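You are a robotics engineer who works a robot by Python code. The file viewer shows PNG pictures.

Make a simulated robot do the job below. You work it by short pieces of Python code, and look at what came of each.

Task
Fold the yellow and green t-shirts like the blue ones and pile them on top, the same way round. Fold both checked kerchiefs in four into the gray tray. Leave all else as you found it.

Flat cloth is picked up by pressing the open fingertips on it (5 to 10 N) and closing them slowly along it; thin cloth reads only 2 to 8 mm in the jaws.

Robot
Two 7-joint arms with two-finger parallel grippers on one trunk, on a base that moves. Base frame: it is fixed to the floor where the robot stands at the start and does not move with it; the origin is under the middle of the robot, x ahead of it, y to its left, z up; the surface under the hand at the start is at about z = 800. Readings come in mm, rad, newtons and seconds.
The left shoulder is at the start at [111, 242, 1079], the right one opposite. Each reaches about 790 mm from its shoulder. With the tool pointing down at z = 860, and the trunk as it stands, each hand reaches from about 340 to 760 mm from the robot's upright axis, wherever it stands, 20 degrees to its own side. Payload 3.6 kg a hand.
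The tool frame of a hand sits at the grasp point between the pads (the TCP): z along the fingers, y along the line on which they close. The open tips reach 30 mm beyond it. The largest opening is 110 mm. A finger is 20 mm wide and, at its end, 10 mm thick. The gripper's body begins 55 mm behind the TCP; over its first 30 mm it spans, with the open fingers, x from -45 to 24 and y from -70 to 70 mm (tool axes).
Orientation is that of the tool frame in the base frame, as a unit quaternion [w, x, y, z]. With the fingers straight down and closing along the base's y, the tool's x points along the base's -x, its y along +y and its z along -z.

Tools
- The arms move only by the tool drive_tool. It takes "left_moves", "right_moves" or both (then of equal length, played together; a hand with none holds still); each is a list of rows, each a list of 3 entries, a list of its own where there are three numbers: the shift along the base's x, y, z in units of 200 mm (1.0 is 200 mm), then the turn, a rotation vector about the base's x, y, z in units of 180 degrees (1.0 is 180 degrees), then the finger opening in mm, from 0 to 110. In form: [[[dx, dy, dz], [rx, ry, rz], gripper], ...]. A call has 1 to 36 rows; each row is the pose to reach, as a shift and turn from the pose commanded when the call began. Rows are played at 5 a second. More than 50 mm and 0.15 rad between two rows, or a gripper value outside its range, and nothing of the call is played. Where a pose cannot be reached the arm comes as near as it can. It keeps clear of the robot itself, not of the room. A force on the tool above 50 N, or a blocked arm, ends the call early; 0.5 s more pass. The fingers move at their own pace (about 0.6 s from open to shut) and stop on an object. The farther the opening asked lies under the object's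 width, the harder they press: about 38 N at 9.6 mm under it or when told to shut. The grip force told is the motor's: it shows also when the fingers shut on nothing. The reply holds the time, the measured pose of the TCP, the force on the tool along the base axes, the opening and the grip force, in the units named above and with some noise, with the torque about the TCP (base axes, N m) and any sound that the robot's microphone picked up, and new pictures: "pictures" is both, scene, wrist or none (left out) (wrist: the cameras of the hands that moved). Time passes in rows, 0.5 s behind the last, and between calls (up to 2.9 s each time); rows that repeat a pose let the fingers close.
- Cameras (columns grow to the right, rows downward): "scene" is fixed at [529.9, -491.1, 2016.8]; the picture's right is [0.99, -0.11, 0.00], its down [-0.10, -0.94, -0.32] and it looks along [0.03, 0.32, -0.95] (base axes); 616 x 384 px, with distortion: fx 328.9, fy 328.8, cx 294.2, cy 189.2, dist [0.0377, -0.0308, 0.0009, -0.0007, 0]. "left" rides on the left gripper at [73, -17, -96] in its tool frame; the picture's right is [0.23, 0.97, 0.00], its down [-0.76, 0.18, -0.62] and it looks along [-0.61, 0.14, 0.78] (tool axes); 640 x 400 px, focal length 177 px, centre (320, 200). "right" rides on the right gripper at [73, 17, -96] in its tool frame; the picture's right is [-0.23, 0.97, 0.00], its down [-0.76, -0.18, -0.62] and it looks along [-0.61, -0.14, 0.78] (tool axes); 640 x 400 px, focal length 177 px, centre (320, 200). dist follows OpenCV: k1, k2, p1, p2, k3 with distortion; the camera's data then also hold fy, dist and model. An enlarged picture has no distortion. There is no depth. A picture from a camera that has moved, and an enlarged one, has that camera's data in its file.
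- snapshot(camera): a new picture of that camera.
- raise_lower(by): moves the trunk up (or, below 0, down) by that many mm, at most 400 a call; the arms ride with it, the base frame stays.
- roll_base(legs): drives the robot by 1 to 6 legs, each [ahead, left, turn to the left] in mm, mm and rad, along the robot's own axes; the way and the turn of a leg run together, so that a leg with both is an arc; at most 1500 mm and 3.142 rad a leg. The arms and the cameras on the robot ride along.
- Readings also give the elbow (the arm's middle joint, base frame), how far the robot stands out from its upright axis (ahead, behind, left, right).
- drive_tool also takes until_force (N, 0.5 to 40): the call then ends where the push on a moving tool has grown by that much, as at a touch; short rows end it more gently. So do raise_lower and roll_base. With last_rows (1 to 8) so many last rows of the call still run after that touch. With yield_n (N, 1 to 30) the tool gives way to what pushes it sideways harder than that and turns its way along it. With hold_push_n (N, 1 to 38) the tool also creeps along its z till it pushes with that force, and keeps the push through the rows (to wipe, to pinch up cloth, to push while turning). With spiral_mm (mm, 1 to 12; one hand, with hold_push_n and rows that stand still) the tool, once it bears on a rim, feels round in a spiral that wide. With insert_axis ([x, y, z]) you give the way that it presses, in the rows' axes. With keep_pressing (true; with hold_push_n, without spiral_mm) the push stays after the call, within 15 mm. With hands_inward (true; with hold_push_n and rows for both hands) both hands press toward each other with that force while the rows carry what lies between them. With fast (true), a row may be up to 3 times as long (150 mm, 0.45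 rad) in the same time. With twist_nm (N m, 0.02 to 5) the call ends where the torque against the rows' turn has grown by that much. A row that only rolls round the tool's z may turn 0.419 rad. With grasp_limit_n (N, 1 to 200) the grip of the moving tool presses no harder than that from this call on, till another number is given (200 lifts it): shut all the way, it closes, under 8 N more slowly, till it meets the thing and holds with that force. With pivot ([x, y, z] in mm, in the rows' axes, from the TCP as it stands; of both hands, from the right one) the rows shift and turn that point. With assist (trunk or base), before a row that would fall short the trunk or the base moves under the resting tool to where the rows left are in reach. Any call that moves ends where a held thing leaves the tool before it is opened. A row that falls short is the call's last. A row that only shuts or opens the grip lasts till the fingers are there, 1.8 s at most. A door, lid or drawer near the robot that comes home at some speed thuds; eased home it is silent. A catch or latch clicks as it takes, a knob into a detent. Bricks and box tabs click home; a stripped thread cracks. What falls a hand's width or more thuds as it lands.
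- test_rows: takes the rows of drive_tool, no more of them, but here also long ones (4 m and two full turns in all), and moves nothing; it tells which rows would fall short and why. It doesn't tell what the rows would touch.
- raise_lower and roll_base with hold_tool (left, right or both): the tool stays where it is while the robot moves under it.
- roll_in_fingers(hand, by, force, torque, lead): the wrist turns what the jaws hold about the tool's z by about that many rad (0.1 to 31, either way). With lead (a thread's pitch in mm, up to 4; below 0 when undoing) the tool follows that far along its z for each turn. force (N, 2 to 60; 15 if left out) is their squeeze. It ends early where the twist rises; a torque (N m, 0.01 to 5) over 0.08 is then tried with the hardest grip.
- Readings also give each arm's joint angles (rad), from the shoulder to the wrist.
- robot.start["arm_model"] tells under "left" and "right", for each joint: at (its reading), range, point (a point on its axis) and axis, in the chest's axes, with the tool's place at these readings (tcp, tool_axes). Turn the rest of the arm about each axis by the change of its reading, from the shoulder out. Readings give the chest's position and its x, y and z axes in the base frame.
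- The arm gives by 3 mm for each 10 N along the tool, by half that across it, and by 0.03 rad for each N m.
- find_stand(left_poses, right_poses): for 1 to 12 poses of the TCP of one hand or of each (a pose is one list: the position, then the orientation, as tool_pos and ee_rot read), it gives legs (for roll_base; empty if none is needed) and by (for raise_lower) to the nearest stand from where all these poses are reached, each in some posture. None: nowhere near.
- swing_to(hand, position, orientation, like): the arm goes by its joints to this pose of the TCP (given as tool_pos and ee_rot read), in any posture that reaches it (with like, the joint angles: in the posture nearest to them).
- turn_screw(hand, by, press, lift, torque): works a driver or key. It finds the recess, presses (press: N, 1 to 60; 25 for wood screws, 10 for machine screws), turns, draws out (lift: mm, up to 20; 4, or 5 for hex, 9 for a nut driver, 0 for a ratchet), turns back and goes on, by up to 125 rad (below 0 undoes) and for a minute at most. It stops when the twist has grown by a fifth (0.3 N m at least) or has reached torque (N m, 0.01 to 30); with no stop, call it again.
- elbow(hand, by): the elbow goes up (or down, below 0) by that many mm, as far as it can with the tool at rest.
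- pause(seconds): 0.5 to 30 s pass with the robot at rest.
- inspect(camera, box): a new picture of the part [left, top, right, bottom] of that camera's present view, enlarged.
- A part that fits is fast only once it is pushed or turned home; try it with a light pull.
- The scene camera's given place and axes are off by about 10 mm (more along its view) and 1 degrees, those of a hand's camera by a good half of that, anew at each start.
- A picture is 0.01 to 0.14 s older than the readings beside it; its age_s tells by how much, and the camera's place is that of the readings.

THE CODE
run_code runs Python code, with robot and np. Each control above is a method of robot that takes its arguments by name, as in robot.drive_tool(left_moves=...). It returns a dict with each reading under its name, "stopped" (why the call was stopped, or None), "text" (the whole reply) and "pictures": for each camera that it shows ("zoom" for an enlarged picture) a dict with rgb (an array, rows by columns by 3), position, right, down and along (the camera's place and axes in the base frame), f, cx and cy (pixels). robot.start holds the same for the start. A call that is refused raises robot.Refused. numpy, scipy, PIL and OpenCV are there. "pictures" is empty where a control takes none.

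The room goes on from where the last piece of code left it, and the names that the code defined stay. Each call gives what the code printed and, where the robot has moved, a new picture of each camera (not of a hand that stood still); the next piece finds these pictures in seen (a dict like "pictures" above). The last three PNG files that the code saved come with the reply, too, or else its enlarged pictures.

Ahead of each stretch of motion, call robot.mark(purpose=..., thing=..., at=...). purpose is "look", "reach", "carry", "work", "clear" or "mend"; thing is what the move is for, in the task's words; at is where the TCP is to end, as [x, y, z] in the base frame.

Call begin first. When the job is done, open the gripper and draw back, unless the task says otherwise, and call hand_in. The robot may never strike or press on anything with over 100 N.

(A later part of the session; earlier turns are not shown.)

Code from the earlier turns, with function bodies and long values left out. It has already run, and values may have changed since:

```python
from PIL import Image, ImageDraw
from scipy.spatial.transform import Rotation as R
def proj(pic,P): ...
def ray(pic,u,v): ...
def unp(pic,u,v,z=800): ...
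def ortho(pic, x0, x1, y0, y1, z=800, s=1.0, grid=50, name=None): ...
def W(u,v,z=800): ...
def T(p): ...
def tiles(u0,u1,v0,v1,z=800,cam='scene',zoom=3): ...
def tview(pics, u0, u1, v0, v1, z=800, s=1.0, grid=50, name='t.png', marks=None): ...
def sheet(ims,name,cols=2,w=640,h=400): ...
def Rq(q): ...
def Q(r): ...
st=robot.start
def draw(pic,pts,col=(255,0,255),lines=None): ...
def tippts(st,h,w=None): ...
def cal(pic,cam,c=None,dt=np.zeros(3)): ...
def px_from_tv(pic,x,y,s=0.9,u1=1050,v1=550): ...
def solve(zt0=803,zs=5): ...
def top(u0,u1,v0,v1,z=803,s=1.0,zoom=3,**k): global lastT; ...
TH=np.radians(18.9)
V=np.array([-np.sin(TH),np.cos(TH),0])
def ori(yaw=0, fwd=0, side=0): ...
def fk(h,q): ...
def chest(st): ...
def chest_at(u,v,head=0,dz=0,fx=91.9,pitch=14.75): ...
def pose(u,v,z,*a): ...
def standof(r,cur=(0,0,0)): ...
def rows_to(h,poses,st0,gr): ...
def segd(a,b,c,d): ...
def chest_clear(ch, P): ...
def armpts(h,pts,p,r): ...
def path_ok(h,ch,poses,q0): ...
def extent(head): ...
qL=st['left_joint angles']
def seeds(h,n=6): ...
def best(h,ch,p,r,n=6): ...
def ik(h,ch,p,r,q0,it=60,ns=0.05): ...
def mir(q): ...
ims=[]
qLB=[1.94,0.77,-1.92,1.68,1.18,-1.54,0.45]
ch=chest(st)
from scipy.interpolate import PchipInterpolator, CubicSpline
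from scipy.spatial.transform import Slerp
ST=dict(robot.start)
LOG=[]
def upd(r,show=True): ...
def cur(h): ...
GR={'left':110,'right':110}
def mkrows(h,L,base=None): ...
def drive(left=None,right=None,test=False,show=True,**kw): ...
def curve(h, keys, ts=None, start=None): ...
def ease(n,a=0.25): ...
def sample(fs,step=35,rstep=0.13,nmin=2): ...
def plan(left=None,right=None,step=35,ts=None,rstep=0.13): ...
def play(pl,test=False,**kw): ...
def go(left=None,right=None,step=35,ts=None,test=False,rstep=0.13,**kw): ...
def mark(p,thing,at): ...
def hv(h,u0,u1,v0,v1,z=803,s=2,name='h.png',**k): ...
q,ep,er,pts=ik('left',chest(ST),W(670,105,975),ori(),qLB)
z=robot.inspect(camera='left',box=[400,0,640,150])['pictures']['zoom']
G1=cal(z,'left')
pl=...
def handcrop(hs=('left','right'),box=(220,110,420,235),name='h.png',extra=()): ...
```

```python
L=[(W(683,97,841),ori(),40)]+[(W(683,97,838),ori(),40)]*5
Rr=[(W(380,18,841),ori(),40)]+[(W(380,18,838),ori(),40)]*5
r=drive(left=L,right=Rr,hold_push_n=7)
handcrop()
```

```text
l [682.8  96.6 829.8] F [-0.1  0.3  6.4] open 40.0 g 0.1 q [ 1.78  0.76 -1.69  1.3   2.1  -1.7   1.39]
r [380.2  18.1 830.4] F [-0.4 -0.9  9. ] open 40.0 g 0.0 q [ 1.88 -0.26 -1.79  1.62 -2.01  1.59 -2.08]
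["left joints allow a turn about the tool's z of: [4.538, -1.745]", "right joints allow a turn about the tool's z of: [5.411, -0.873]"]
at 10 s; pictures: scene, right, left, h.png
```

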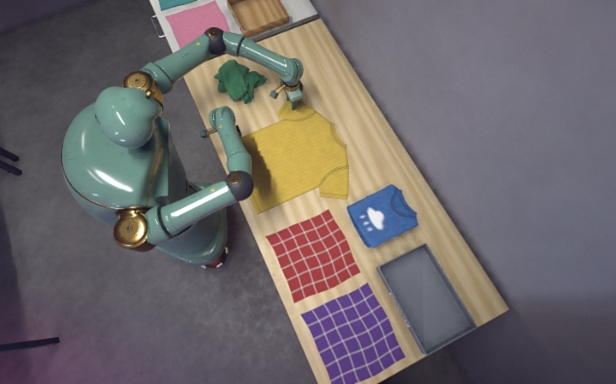

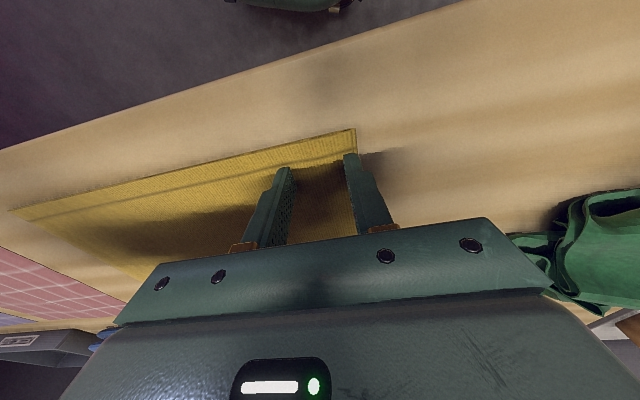

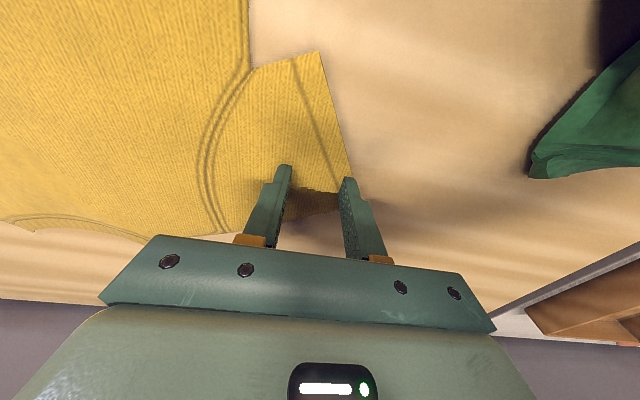

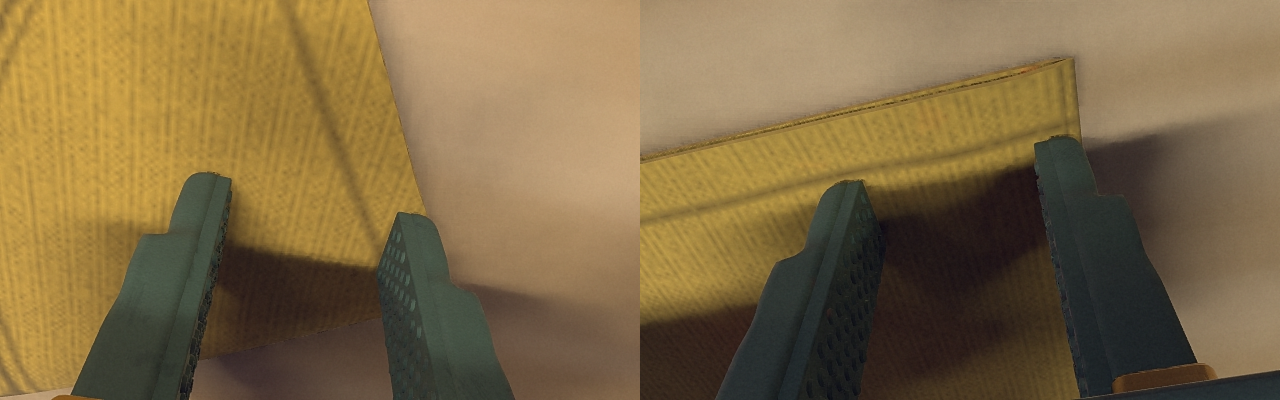

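```python
def pinch(dirs,push=7,step=5,**kw):
    # dirs: hand -> unit vector along which the TCP shifts by half the closing (or zero)
    pl={}; n=max(int(np.ceil((GR[h]-4)/step)) for h in dirs)
    for h,d in dirs.items():
        p,r=cur(h); g0=GR[h]; L=[]
        for i in range(1,n+1):
            g=g0+(4-g0)*i/n; L.append((p+np.asarray(d)*(g0-g)/2,r,g if i<n else 0))
        L+= [(L[-1][0],r,0)]*2; pl[h]=L
    return drive(**pl,hold_push_n=push,**kw)
mark('work','yellow t-shirt',W(683,79,830))
r=pinch({'left':-V,'right':-V})
handcrop()
```

```text
l [682.5  79.5 830. ] F [0.  1.4 5.8] open 3.2 g 37.5 q [ 1.78  0.71 -1.69  1.29  2.09 -1.7   1.43]
r [379.7   1.2 830.5] F [-1.4  2.1  8.5] open 4.0 g 14.4 q [ 1.88 -0.2  -1.8   1.68 -2.01  1.58 -2.07]
["left joints allow a turn about the tool's z of: [4.538, -1.92]", "right joints allow a turn about the tool's z of: [5.585, -0.873]"]
at 12 s; pictures: scene, right, left, h.png
```

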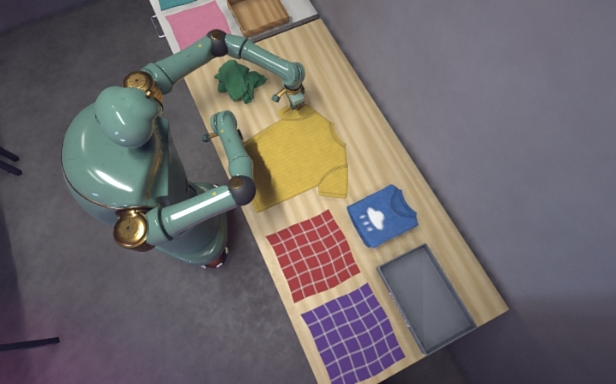

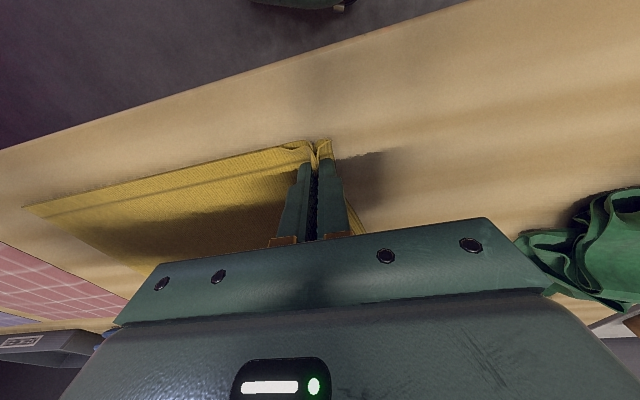

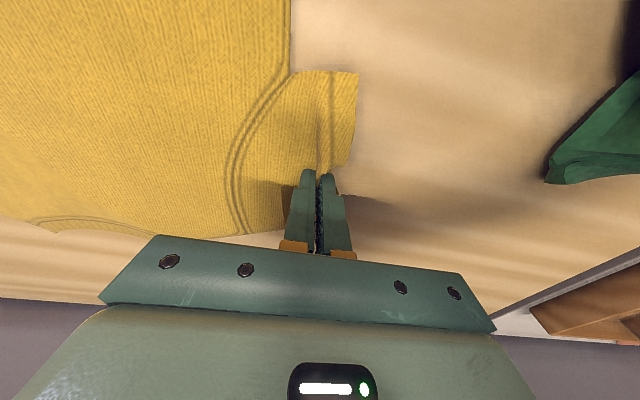

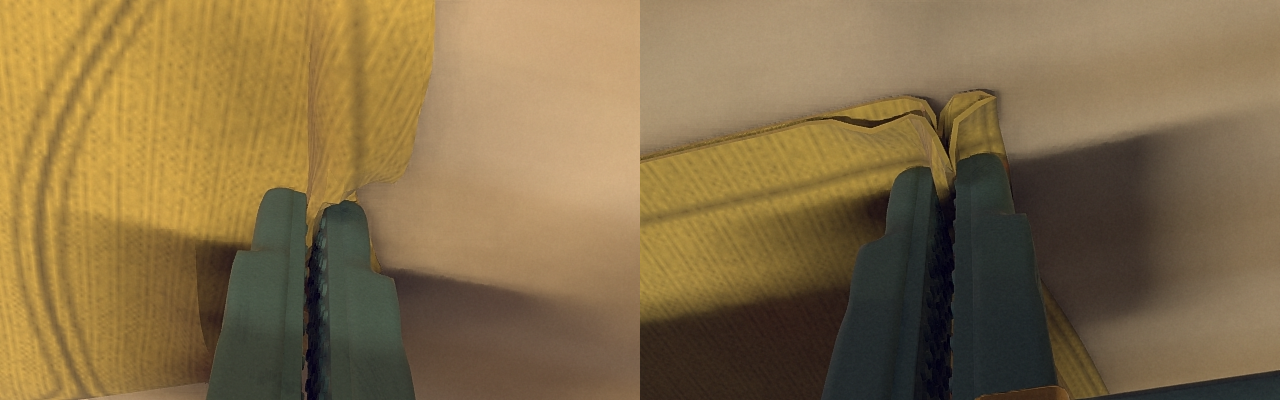

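```python
def tipk(u,v,z,r,g=0): return (W(u,v,z)-r.apply([0,0,30]),r,g)
def tip(h): p,r=cur(h); return T(p+r.apply([0,0,30]))
def arc(h,end,apex,r1,n,g=0,pw=0.85):
    a=tip(h); r0=cur(h)[1]; sl=Slerp([0,1],R.concatenate([r0,r1])); L=[]
    for s in ease(n,0.15):
        c=(1-np.cos(np.pi*s))/2; p=a+(np.array(end)-a)*c; p[2]=a[2]+(end[2]-a[2])*s+apex*max(np.sin(np.pi*s),0)**pw
        L.append(tipk(*p,sl(float(min(1,c))),g))
    return L
pl={'left':arc('left',(683,-130,822),82,ori(0,18,20),20),'right':arc('right',(380,-64,824),32,ori(0,0,42),20)}
play(pl,test=True)
top(300,850,-420,200,s=1.5,name='a.png');
```

```text
test: every row is in reach
at 12 s; pictures: scene, a.png
```

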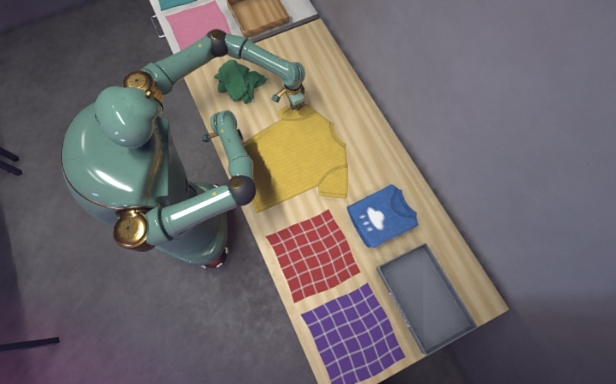

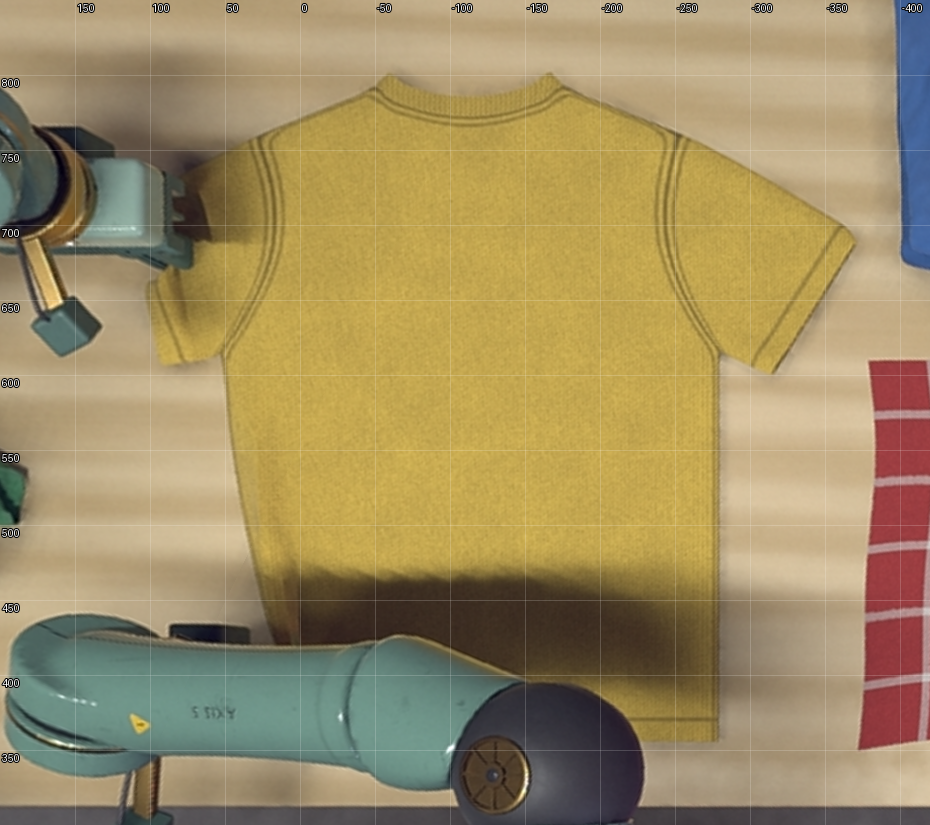

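```python
pl={'left':arc('left',(683,-124,822),80,ori(0,18,20),20),'right':arc('right',(380,-58,824),32,ori(0,0,42),20)}
mark('work','yellow t-shirt',pl['left'][-1][0])
r=play(pl)
top(300,850,-420,200,s=1.5,name='a.png'); handcrop(box=(160,70,480,270))
```

```text
l [ 674.  -134.3  845.5] F [-0.5 -0.2  0.4] open 3.2 g 38.1 q [ 1.81 -0.09 -1.86  0.67  1.95 -1.88  1.71]
r [380.5 -78.9 843.5] F [ 0.3 -0.4  0.4] open 3.8 g 14.7 q [ 1.51  0.48 -1.54  2.02 -1.86  1.07 -2.33]
["left joints allow a turn about the tool's z of: [4.712, -1.396]", "right joints allow a turn about the tool's z of: [5.934, -0.698]"]
at 16 s; pictures: scene, right, left, a.png, h.png
```

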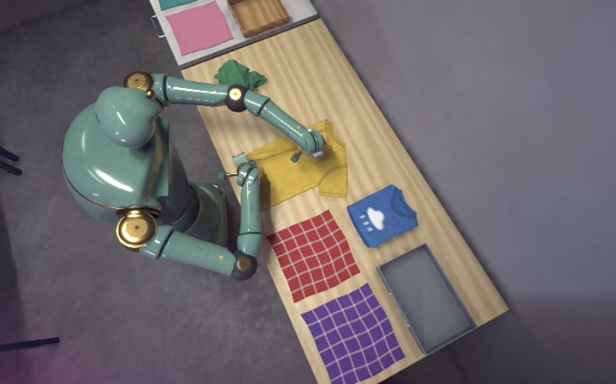

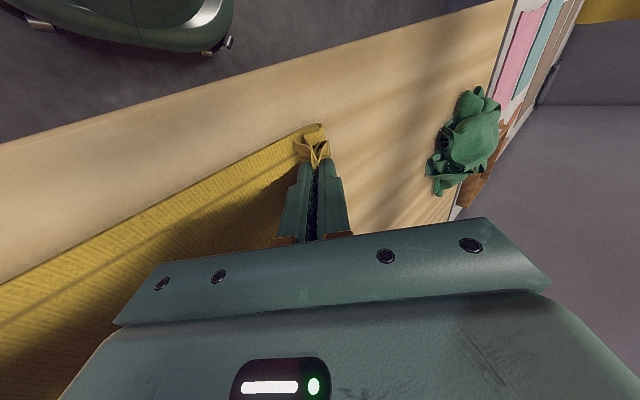

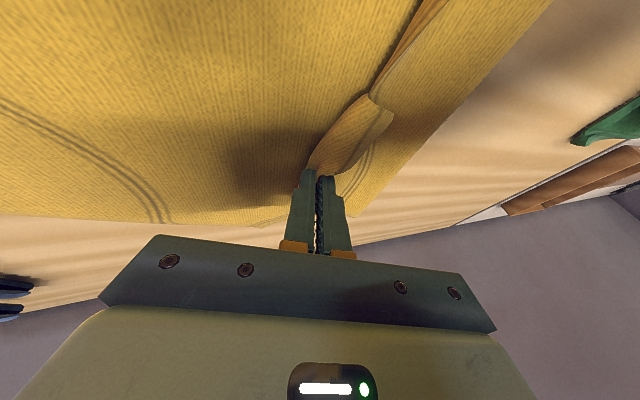

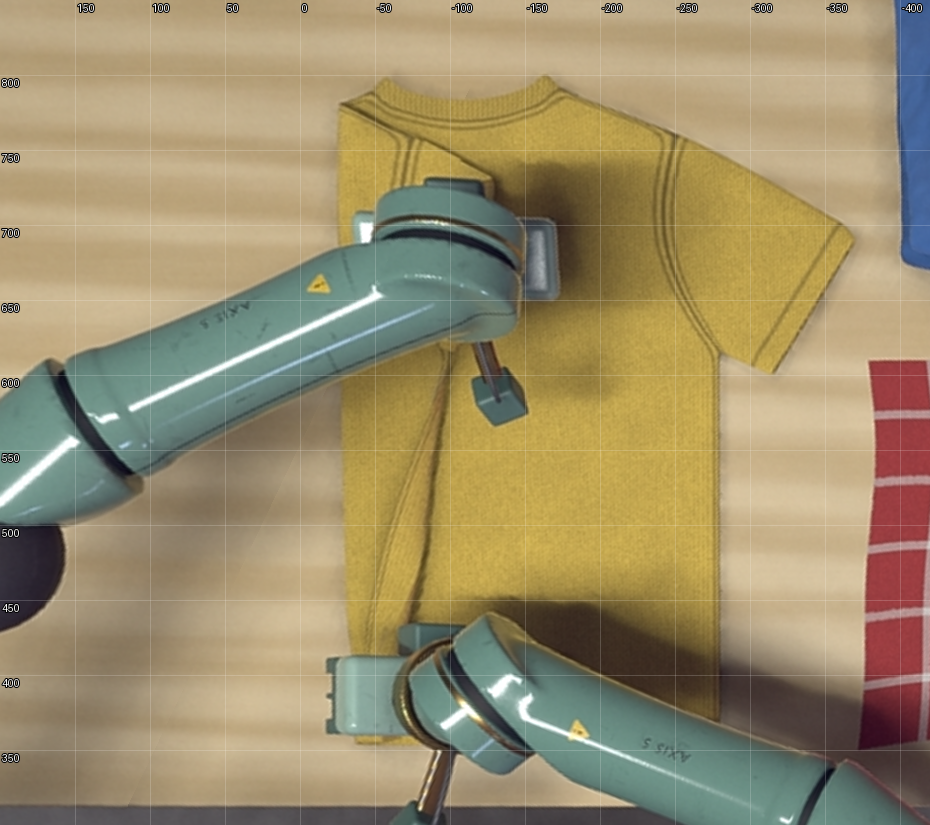

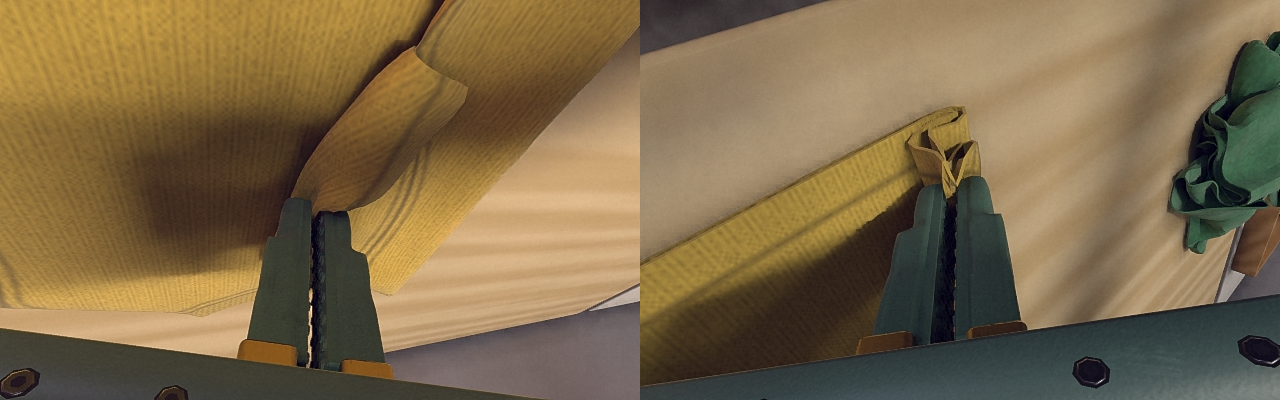

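```python
mark('clear','yellow t-shirt',W(683,-190,870))
pl=plan(left=[tipk(683,-138,815,ori(0,18,8),20),tipk(683,-160,813,ori(0,18,0),26),tipk(683,-186,814,ori(0,18,0),26)],
        right=[tipk(380,-68,817,ori(0,0,18),16),tipk(380,-88,810,ori(0,0,0),26),tipk(380,-114,811,ori(0,0,0),26)],ts=[.4,.72,1],step=10)
print(len(pl['left'])); play(pl,test=True)
r=play(pl)
handcrop(box=(160,70,480,270))
```

```text
11
test: every row is in reach
l [ 673.9 -186.1  843.2] F [ 0.1 -0.3  0.3] open 24.5 g 0.0 q [ 1.8  -0.02 -1.77  0.79  1.84 -1.53  1.64]
r [ 380.  -114.6  841.1] F [-0.1  0.  -0.3] open 24.5 g 0.0 q [ 1.93  0.16 -1.83  1.95 -2.02  1.56 -2.16]
["left joints allow a turn about the tool's z of: [4.538, -1.396]", "right joints allow a turn about the tool's z of: [5.585, -0.873]"]
at 19 s; pictures: scene, right, left, h.png
```

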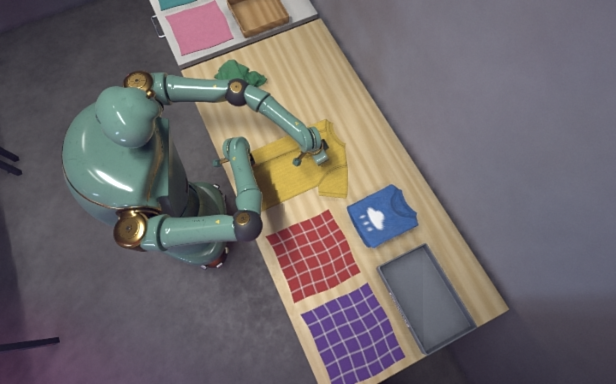

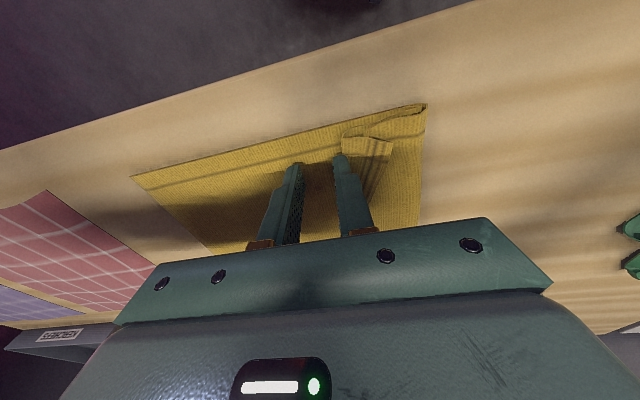

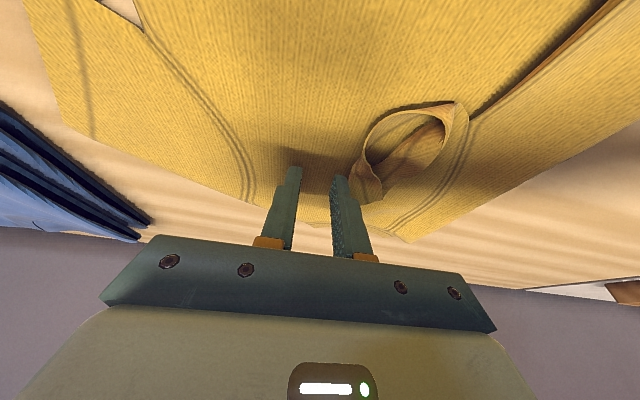

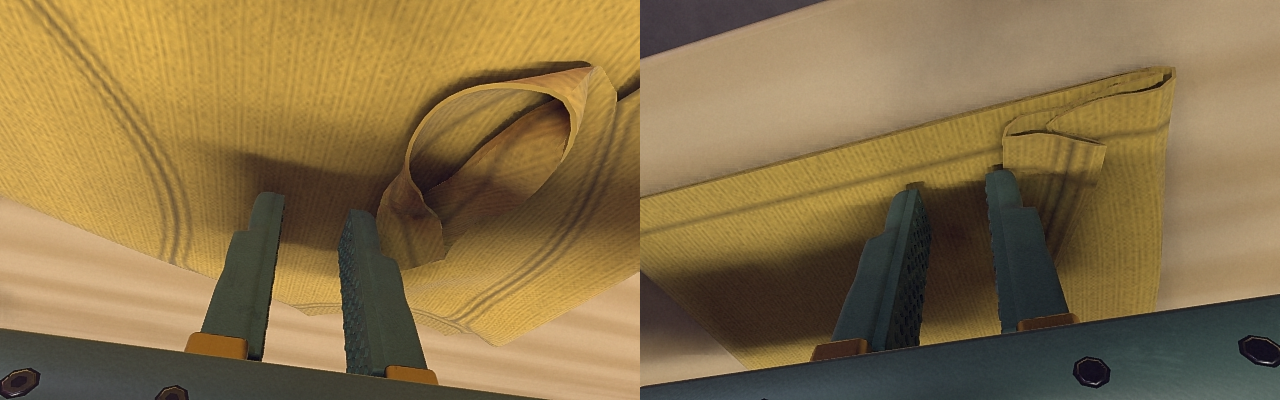

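```python
a=hv('right',320,560,-200,20,z=808,s=2.8,name='a.png',grid=20)
b=hv('left',580,820,-240,0,z=812,s=2.8,name='b.png',grid=20)
top(300,850,-420,200,s=1.5,name='c.png');
```

```text
at 19 s; pictures: a.png, b.png, c.png
```

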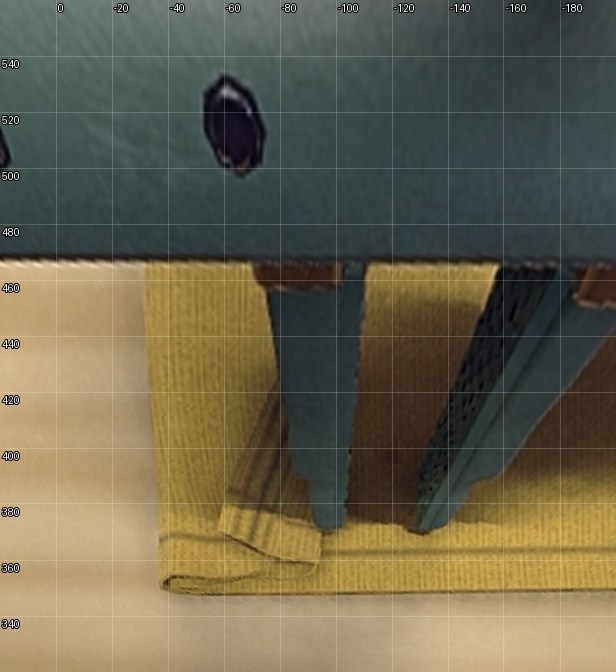

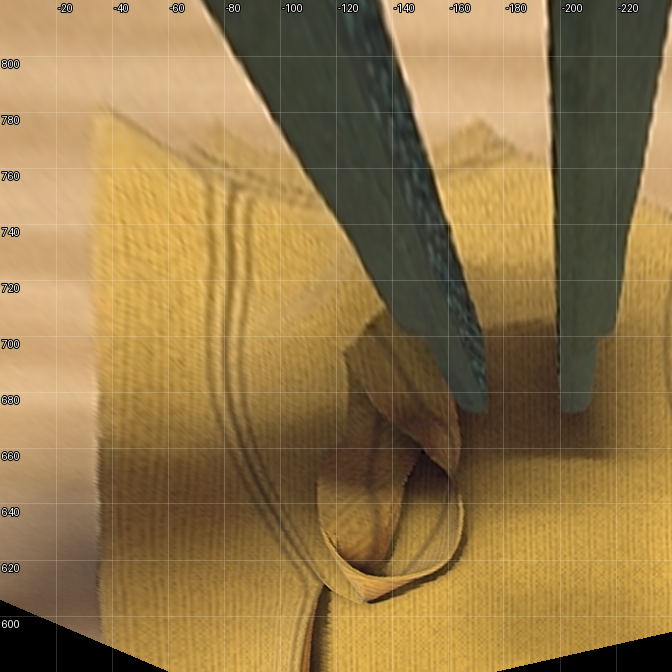

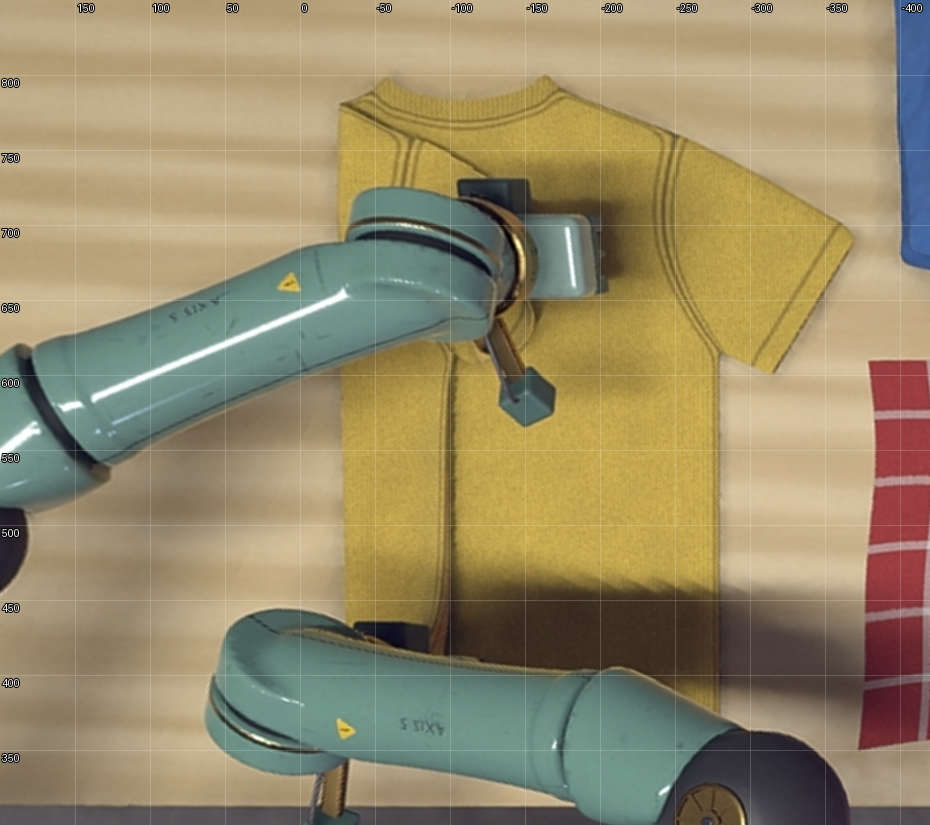

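```python
mark('clear','yellow t-shirt',W(600,-130,960))
r=go(left=[tipk(683,-200,835,ori(0,18,0),30),(W(640,-150,930),ori(0,10,0),30),(W(570,40,985),ori(),30)],right=[tipk(380,-132,830,ori(),30),(W(385,-200,910),ori(),30),(W(400,-320,990),ori(-10),30)],ts=[.15,.5,1])
top(300,850,-420,200,s=1.5,name='a.png');
qRB=[1.94,0.77,-1.92,1.68,1.18,-1.54,0.45]
def chk(ch,A,B):
    e1,c1,o1=path_ok('left',ch,A,qLB); e2,c2,o2=path_ok('right',ch,B,qRB)
    dd=min(np.linalg.norm(a[1][:,None]-b[1][None],axis=2).min() for a,b in zip(o1,o2))
    return f'{e1:.0f},{e2:.0f} c{min(c1,c2):.0f} d{dd:.0f}'
RFn=[tipk(380,-255,800,ori())[:2],tipk(380,-205,850,ori(0,0,-20))[:2],tipk(380,-160,820,ori(0,0,-40))[:2]]
RFf=[tipk(683,-330,800,ori())[:2],tipk(683,-205,900,ori(0,8,-10))[:2],tipk(683,-90,820,ori(0,18,-20))[:2]]
HL=[tipk(775,-50,805,ori(0,25))[:2],tipk(580,-50,1000,ori(0,15))[:2],tipk(375,-50,815,ori(0,0))[:2]]
HR=[tipk(775,-176,805,ori(0,25))[:2],tipk(580,-176,1000,ori(0,15))[:2],tipk(375,-176,815,ori(0,0))[:2]]
for u0,v0,hd in((0,-231,19),(40,-200,0),(50,-160,0),(30,-180,8),(40,-200,10),(60,-113,0)):
    ch=chest_at(u0,v0,hd); print(u0,v0,hd,chk(ch,RFn,RFf),'|',chk(ch,HL,HR))
```

```text
l [569.7  39.7 984.7] F [ 0.1 -0.3  0.1] open 30.5 g 0.1 q [ 2.18  0.79 -1.74  1.77  2.47 -1.96  1.94]
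r [ 400.1 -320.5  990.1] F [-0.2  0.1 -0.2] open 30.5 g 0.1 q [ 2.29  0.72 -1.82  1.93 -1.8   1.83 -2.72]
["left joints allow a turn about the tool's z of: [5.585, -1.571]", "right joints allow a turn about the tool's z of: [6.283, -0.175]"]
0 -231 19 0,0 c65 d183 | 260,0 c74 d126
40 -200 0 0,72 c39 d210 | 4,0 c41 d125
50 -160 0 0,22 c29 d189 | 0,0 c31 d126
30 -180 8 0,0 c47 d187 | 0,0 c49 d126
40 -200 10 0,0 c37 d197 | 0,0 c41 d126
60 -113 0 0,0 c20 d204 | 0,0 c22 d126
at 23 s; pictures: scene, right, left, a.png
```

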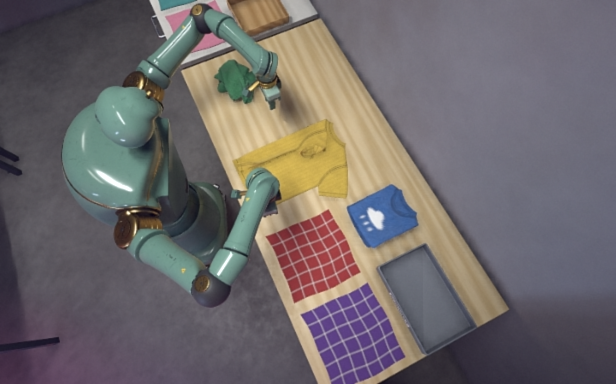

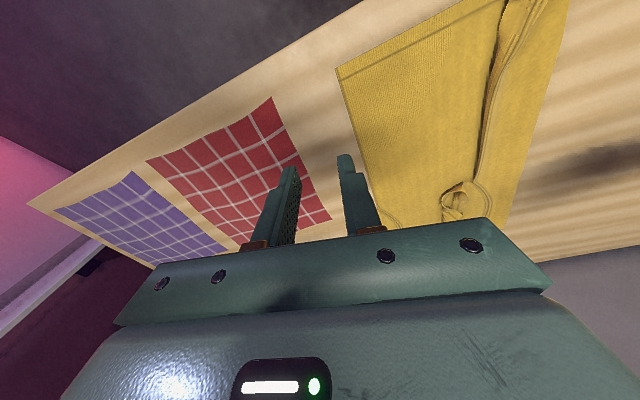

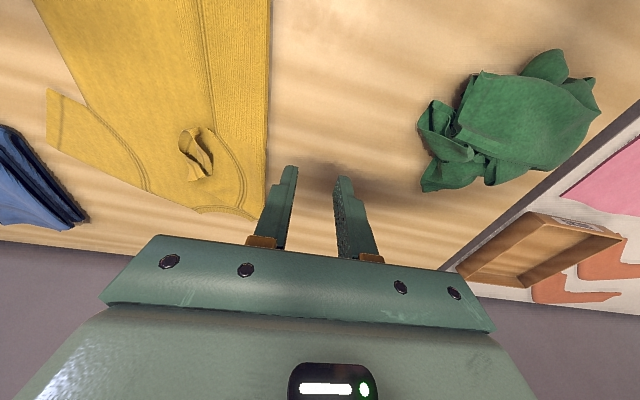

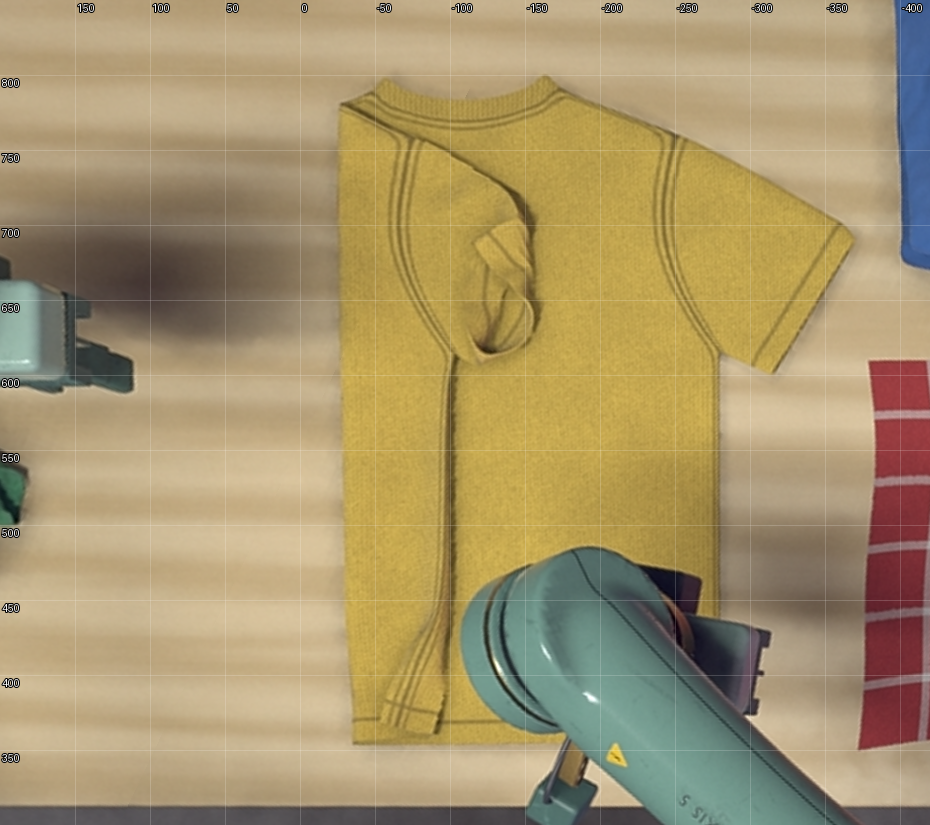

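```python
def base():
    x,y,h=ST['robot x, y, heading']; t=T([x,y,0]); return t[0],t[1],np.degrees(h-TH)
def leg_to(u,v,hd):
    x,y,h=ST['robot x, y, heading']; d=W(u,v,0)[:2]-[x,y]; t=TH+np.radians(hd)-h
    d=np.array([[np.cos(h),np.sin(h)],[-np.sin(h),np.cos(h)]])@d
    if abs(t)>1e-4:
        A=np.array([[np.sin(t),-(1-np.cos(t))],[1-np.cos(t),np.sin(t)]])/t; d=np.linalg.solve(A,d)
    return [float(d[0]),float(d[1]),float(t)]
def roll(u,v,hd,**kw):
    r=upd(robot.roll_base(legs=[leg_to(u,v,hd)],**kw)); print('base',np.round(base(),1),'chest',T(ST['chest position']).round()); return r
def swingpath(h,q1):
    ch=chest(ST); q0=np.array(ST[h+'_joint angles'])
    for t in np.linspace(0,1,9):
        tt,Rm,pts,_=fk(h,q0*(1-t)+q1*t); print(T(ch[0]+ch[1]@tt).round(),T((ch[1]@Rm)[:,2]).round(2))
mark('reach','yellow t-shirt',W(690,-342,845))
roll(30,-180,8)
q,ep,er,pts=ik('right',chest(ST),W(680,-340,950),ori(),qRB); print(q,ep,er); swingpath('right',q)
```

```text
l [516.3 113.6 984.6] F [ 0.3 -0.3  0.1] open 30.5 g 0.1 q [ 2.18  0.78 -1.74  1.77  2.47 -1.96  1.94]
r [ 531.  -284.1  989.4] F [-0.3 -0.2 -0.1] open 30.5 g 0.1 q [ 2.29  0.72 -1.82  1.93 -1.8   1.83 -2.72]
base [  29.2 -180.9    8.4] chest [ 120. -170. 1085.]
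[ 2.014  0.634 -1.689  1.296  2.356 -1.958  1.444] 0.00020907100309598665 2.250396165083466e-06
[ 530. -285.  990.] [ 0.  0. -1.]
[ 518. -201. 1013.] [-0.17  0.46 -0.87]
[ 541. -132. 1078.] [-0.16  0.84 -0.52]
[ 614. -110. 1147.] [ 0.12  0.98 -0.14]
[ 712. -143. 1171.] [0.53 0.85 0.01]
[ 786. -209. 1132.] [ 0.83  0.54 -0.17]
[ 799. -275. 1052.] [ 0.8   0.24 -0.55]
[ 752. -318.  981.] [ 0.46  0.06 -0.88]
[ 680. -340.  950.] [-0.  0. -1.]
at 25 s; pictures: scene, right, left
```

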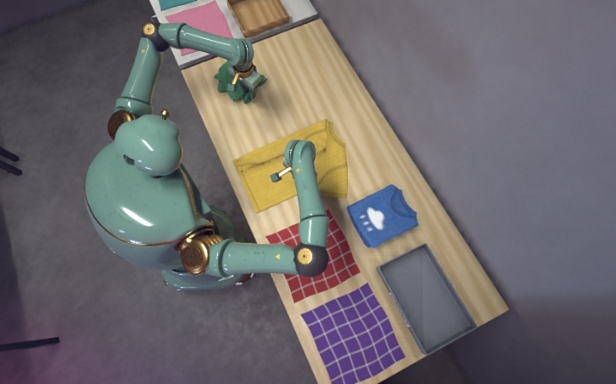

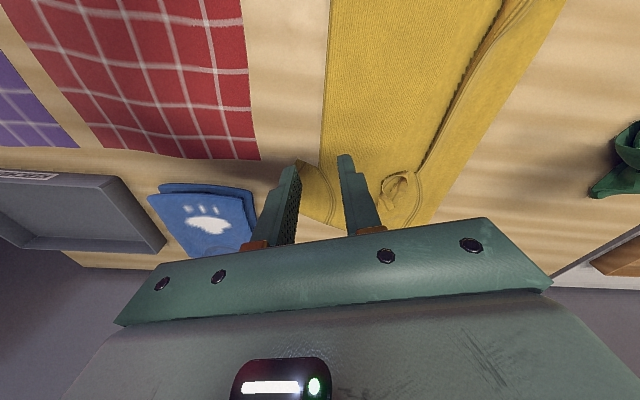

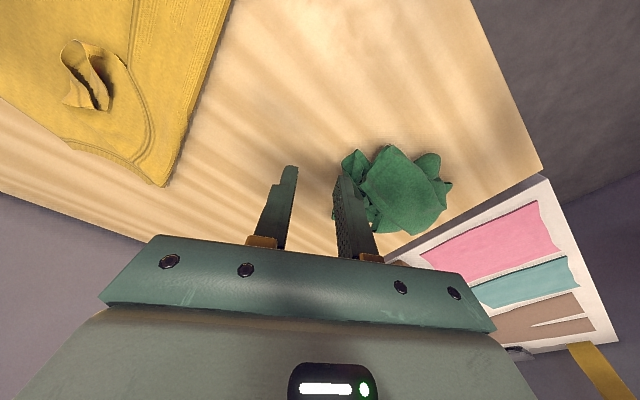

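```python
try:
    r=upd(robot.swing_to(hand='right',position=[float(x) for x in W(680,-340,950)],orientation=[float(x) for x in Q(ori())],like=[float(x) for x in q]))
except robot.Refused as e: print('refused',e)
pl=plan(left=[(W(385,-235,905),ori(),28),(W(376,-260,846),ori(),28)],right=[(W(688,-343,890),ori(),28),(W(688,-343,846),ori(),28)],ts=[0.8,1])
play(pl,test=True)
top(300,850,-420,200,s=1.5,name='a.png');
```

```text
l [515.9 113.8 984.9] F [ 0.1 -0.3  0.1] open 30.5 g 0.1 q [ 2.18  0.78 -1.74  1.77  2.47 -1.96  1.94]
r [ 679.7 -340.1  949.9] F [-0.1 -0.1  0.1] open 30.5 g 0.1 q [ 2.02  0.64 -1.69  1.31  2.35 -1.96  1.44]
test: every row is in reach
at 31 s; pictures: scene, right, a.png
```

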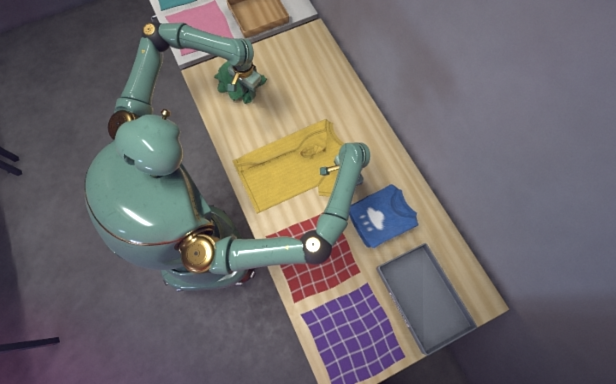

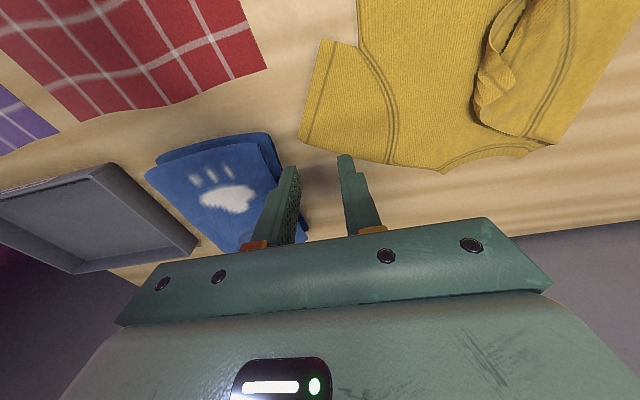

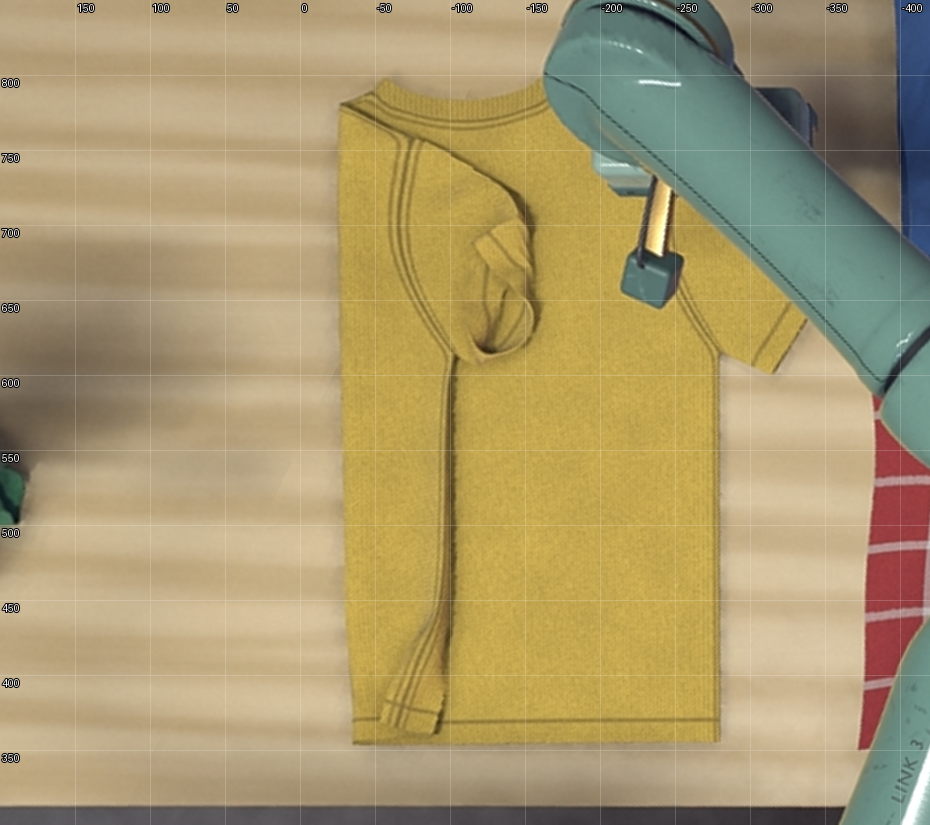

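```python
PILE_R=cal(robot.inspect(camera='right',box=[120,110,320,260])['pictures']['zoom'],'right')
r=play(pl)
def foot(h,w=None):
    p,r=cur(h); w=ST[h+'_opening'] if w is None else w
    return [T(p+r.apply([x,s*(w/2+d),30])) for s in(-1,1) for x in(-10,10) for d in(0,10)]
def near(hs=('left','right'),z=803,half=70,s=4.5,name='n.png'):
    ims=[]
    for h in hs:
        t=tip(h); pic=cal(robot.inspect(camera=h,box=[160,60,480,260])['pictures']['zoom'],h)
        base_=cal(robot.snapshot(camera=h)['pictures'][h],h)
        tview([base_,pic],t[0]-half,t[0]+half,t[1]-half,t[1]+half,z,s,grid=10 if half<80 else 20,name='/tmp/_n.png',marks=foot(h)); ims.append(np.array(Image.open('/tmp/_n.png')))
    sheet(ims,name,w=int(2*half*s),h=int(2*half*s))
near()
```

```text
l [ 375.9 -260.2  845.3] F [ 0.  -0.2  0.3] open 27.5 g 0.0 q [ 1.94 -0.23 -1.78  1.74  2.11 -1.57  2.26]
r [ 687.8 -343.1  845.5] F [-0.2 -0.3 -0.2] open 27.5 g 0.1 q [ 1.8   0.63 -1.67  1.26  2.13 -1.75  1.32]
["left joints allow a turn about the tool's z of: [5.76, -1.047]", "right joints allow a turn about the tool's z of: [2.094, -4.538]"]
at 36 s; pictures: scene, right, left, _n.png, n.png
```

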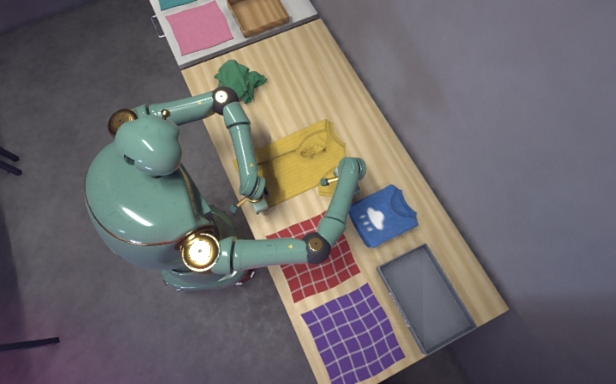

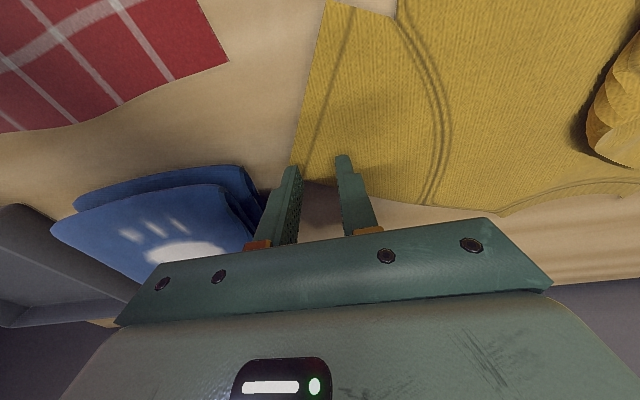

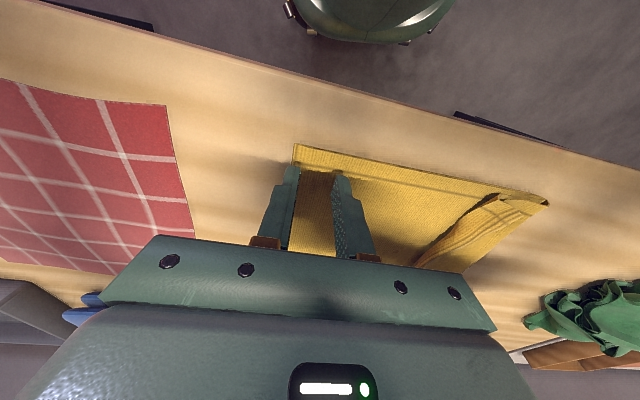

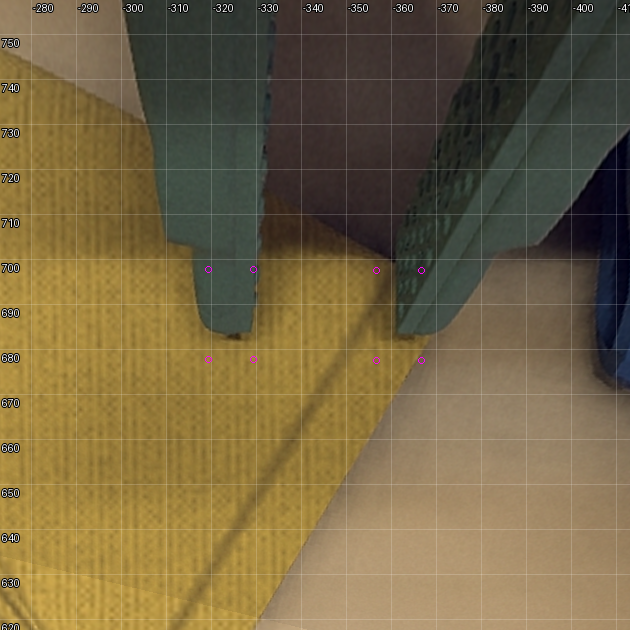

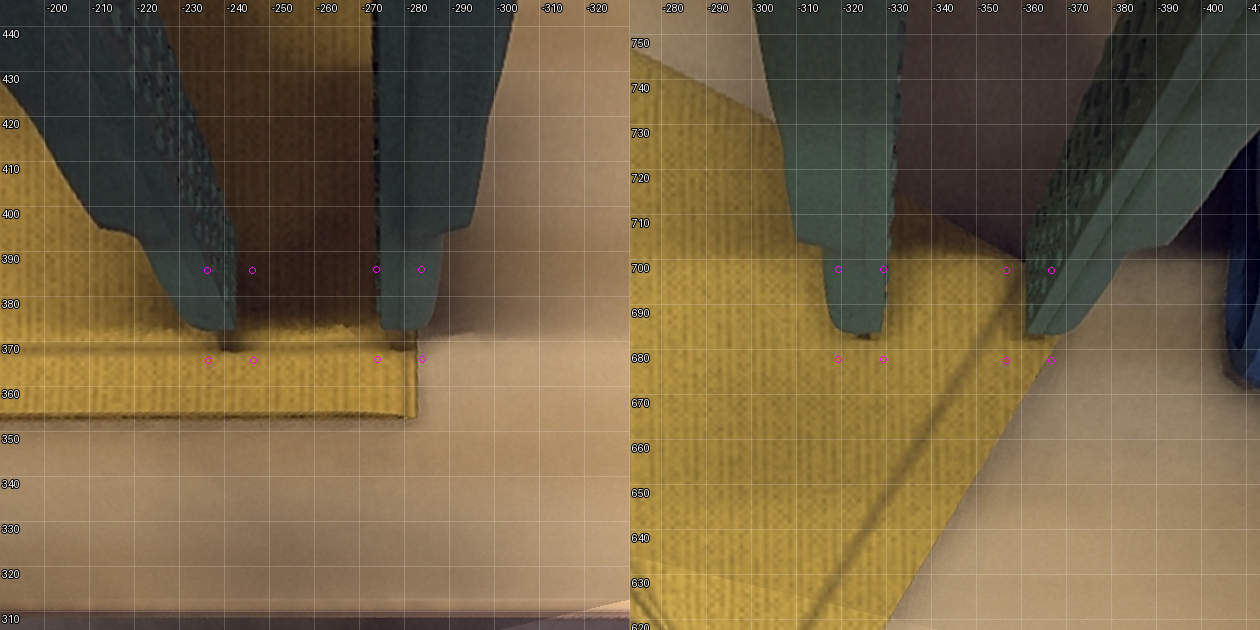

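```python
pl_=cal(seen['left'],'left')
for px in((455,112),(553,145),(150,25),(40,0)): print('foot',T(unp(pl_,*px,z=30)).round())
def gridimg(im,u0,u1,v0,v1,s,grid,marks=None):
    I=Image.fromarray(im); D=ImageDraw.Draw(I,'RGBA')
    for v in range(int(np.ceil(v0/grid)*grid),int(v1),grid):
        x=(v1-v)*s; D.line([(x,0),(x,I.size[1])],fill=(255,255,255,45)); D.text((x+2,2),str(v),fill=(255,255,255,255),stroke_width=1,stroke_fill=(0,0,0))
    for u in range(int(np.ceil(u0/grid)*grid),int(u1),grid):
        y=(u1-u)*s; D.line([(0,y),(I.size[0],y)],fill=(255,255,255,45)); D.text((2,y+2),str(u),fill=(255,255,255,255),stroke_width=1,stroke_fill=(0,0,0))
    for m in (marks or []):
        x=(v1-m[1])*s;y=(u1-m[0])*s; D.ellipse([x-3,y-3,x+3,y+3],outline=(255,0,255,255))
    return np.array(I)
def near(hs=('left','right'),z=803,half=70,s=4.5,name='n.png'):
    ims=[]
    for h in hs:
        t=tip(h); pic=cal(robot.inspect(camera=h,box=[160,60,480,260])['pictures']['zoom'],h)
        base_=cal(robot.snapshot(camera=h)['pictures'][h],h); b=(t[0]-half,t[0]+half,t[1]-half,t[1]+half)
        ims.append(gridimg(tview([base_,pic],*b,z,s,name=None),*b,s,10 if half<80 else 20,foot(h)))
    sheet(ims,name,w=int(2*half*s),h=int(2*half*s))
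def press(tg,push=7,n=5,dz=6):
    # tg: hand -> (u,v,z of surface, rot)
    pl={}
    for h,(u,v,z,r) in tg.items():
        pl[h]=[tipk(u,v,z+dz+3,r,GR[h])]+[tipk(u,v,z+dz,r,GR[h])]*n
    return drive(**pl,hold_push_n=push)
press({'left':(374,-263,800,ori()),'right':(688,-348,800,ori())})
mark('work','yellow t-shirt',W(688,-336,830))
r=pinch({'left':V,'right':V},step=4)
handcrop()
```

```text
foot [342. 400.  30.]
foot [ 364. 1025.   30.]
foot [ 342. -892.   30.]
foot [  359. -1234.    30.]
l [ 373.8 -262.4  830.3] F [ 0.6 -0.2  7.3] open 27.5 g 0.0 q [ 1.9  -0.24 -1.81  1.73  2.06 -1.55  2.26]
r [ 688.3 -348.2  829.3] F [-1.2 -0.7  7.4] open 27.5 g 0.2 q [ 1.77  0.63 -1.67  1.25  2.09 -1.72  1.3 ]
["left joints allow a turn about the tool's z of: [5.76, -1.047]", "right joints allow a turn about the tool's z of: [2.094, -4.363]"]
l [ 373.2 -251.4  830.5] F [-0.5 -1.8  6.2] open 2.8 g 38.3 q [ 1.91 -0.2  -1.82  1.78  2.04 -1.54  2.26]
r [ 688.  -336.8  829.7] F [-0.1 -2.4  7.4] open 1.8 g 18.7 q [ 1.77  0.6  -1.67  1.24  2.09 -1.72  1.32]
["left joints allow a turn about the tool's z of: [5.76, -1.047]", "right joints allow a turn about the tool's z of: [2.094, -4.538]"]
at 39 s; pictures: scene, right, left, h.png
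```

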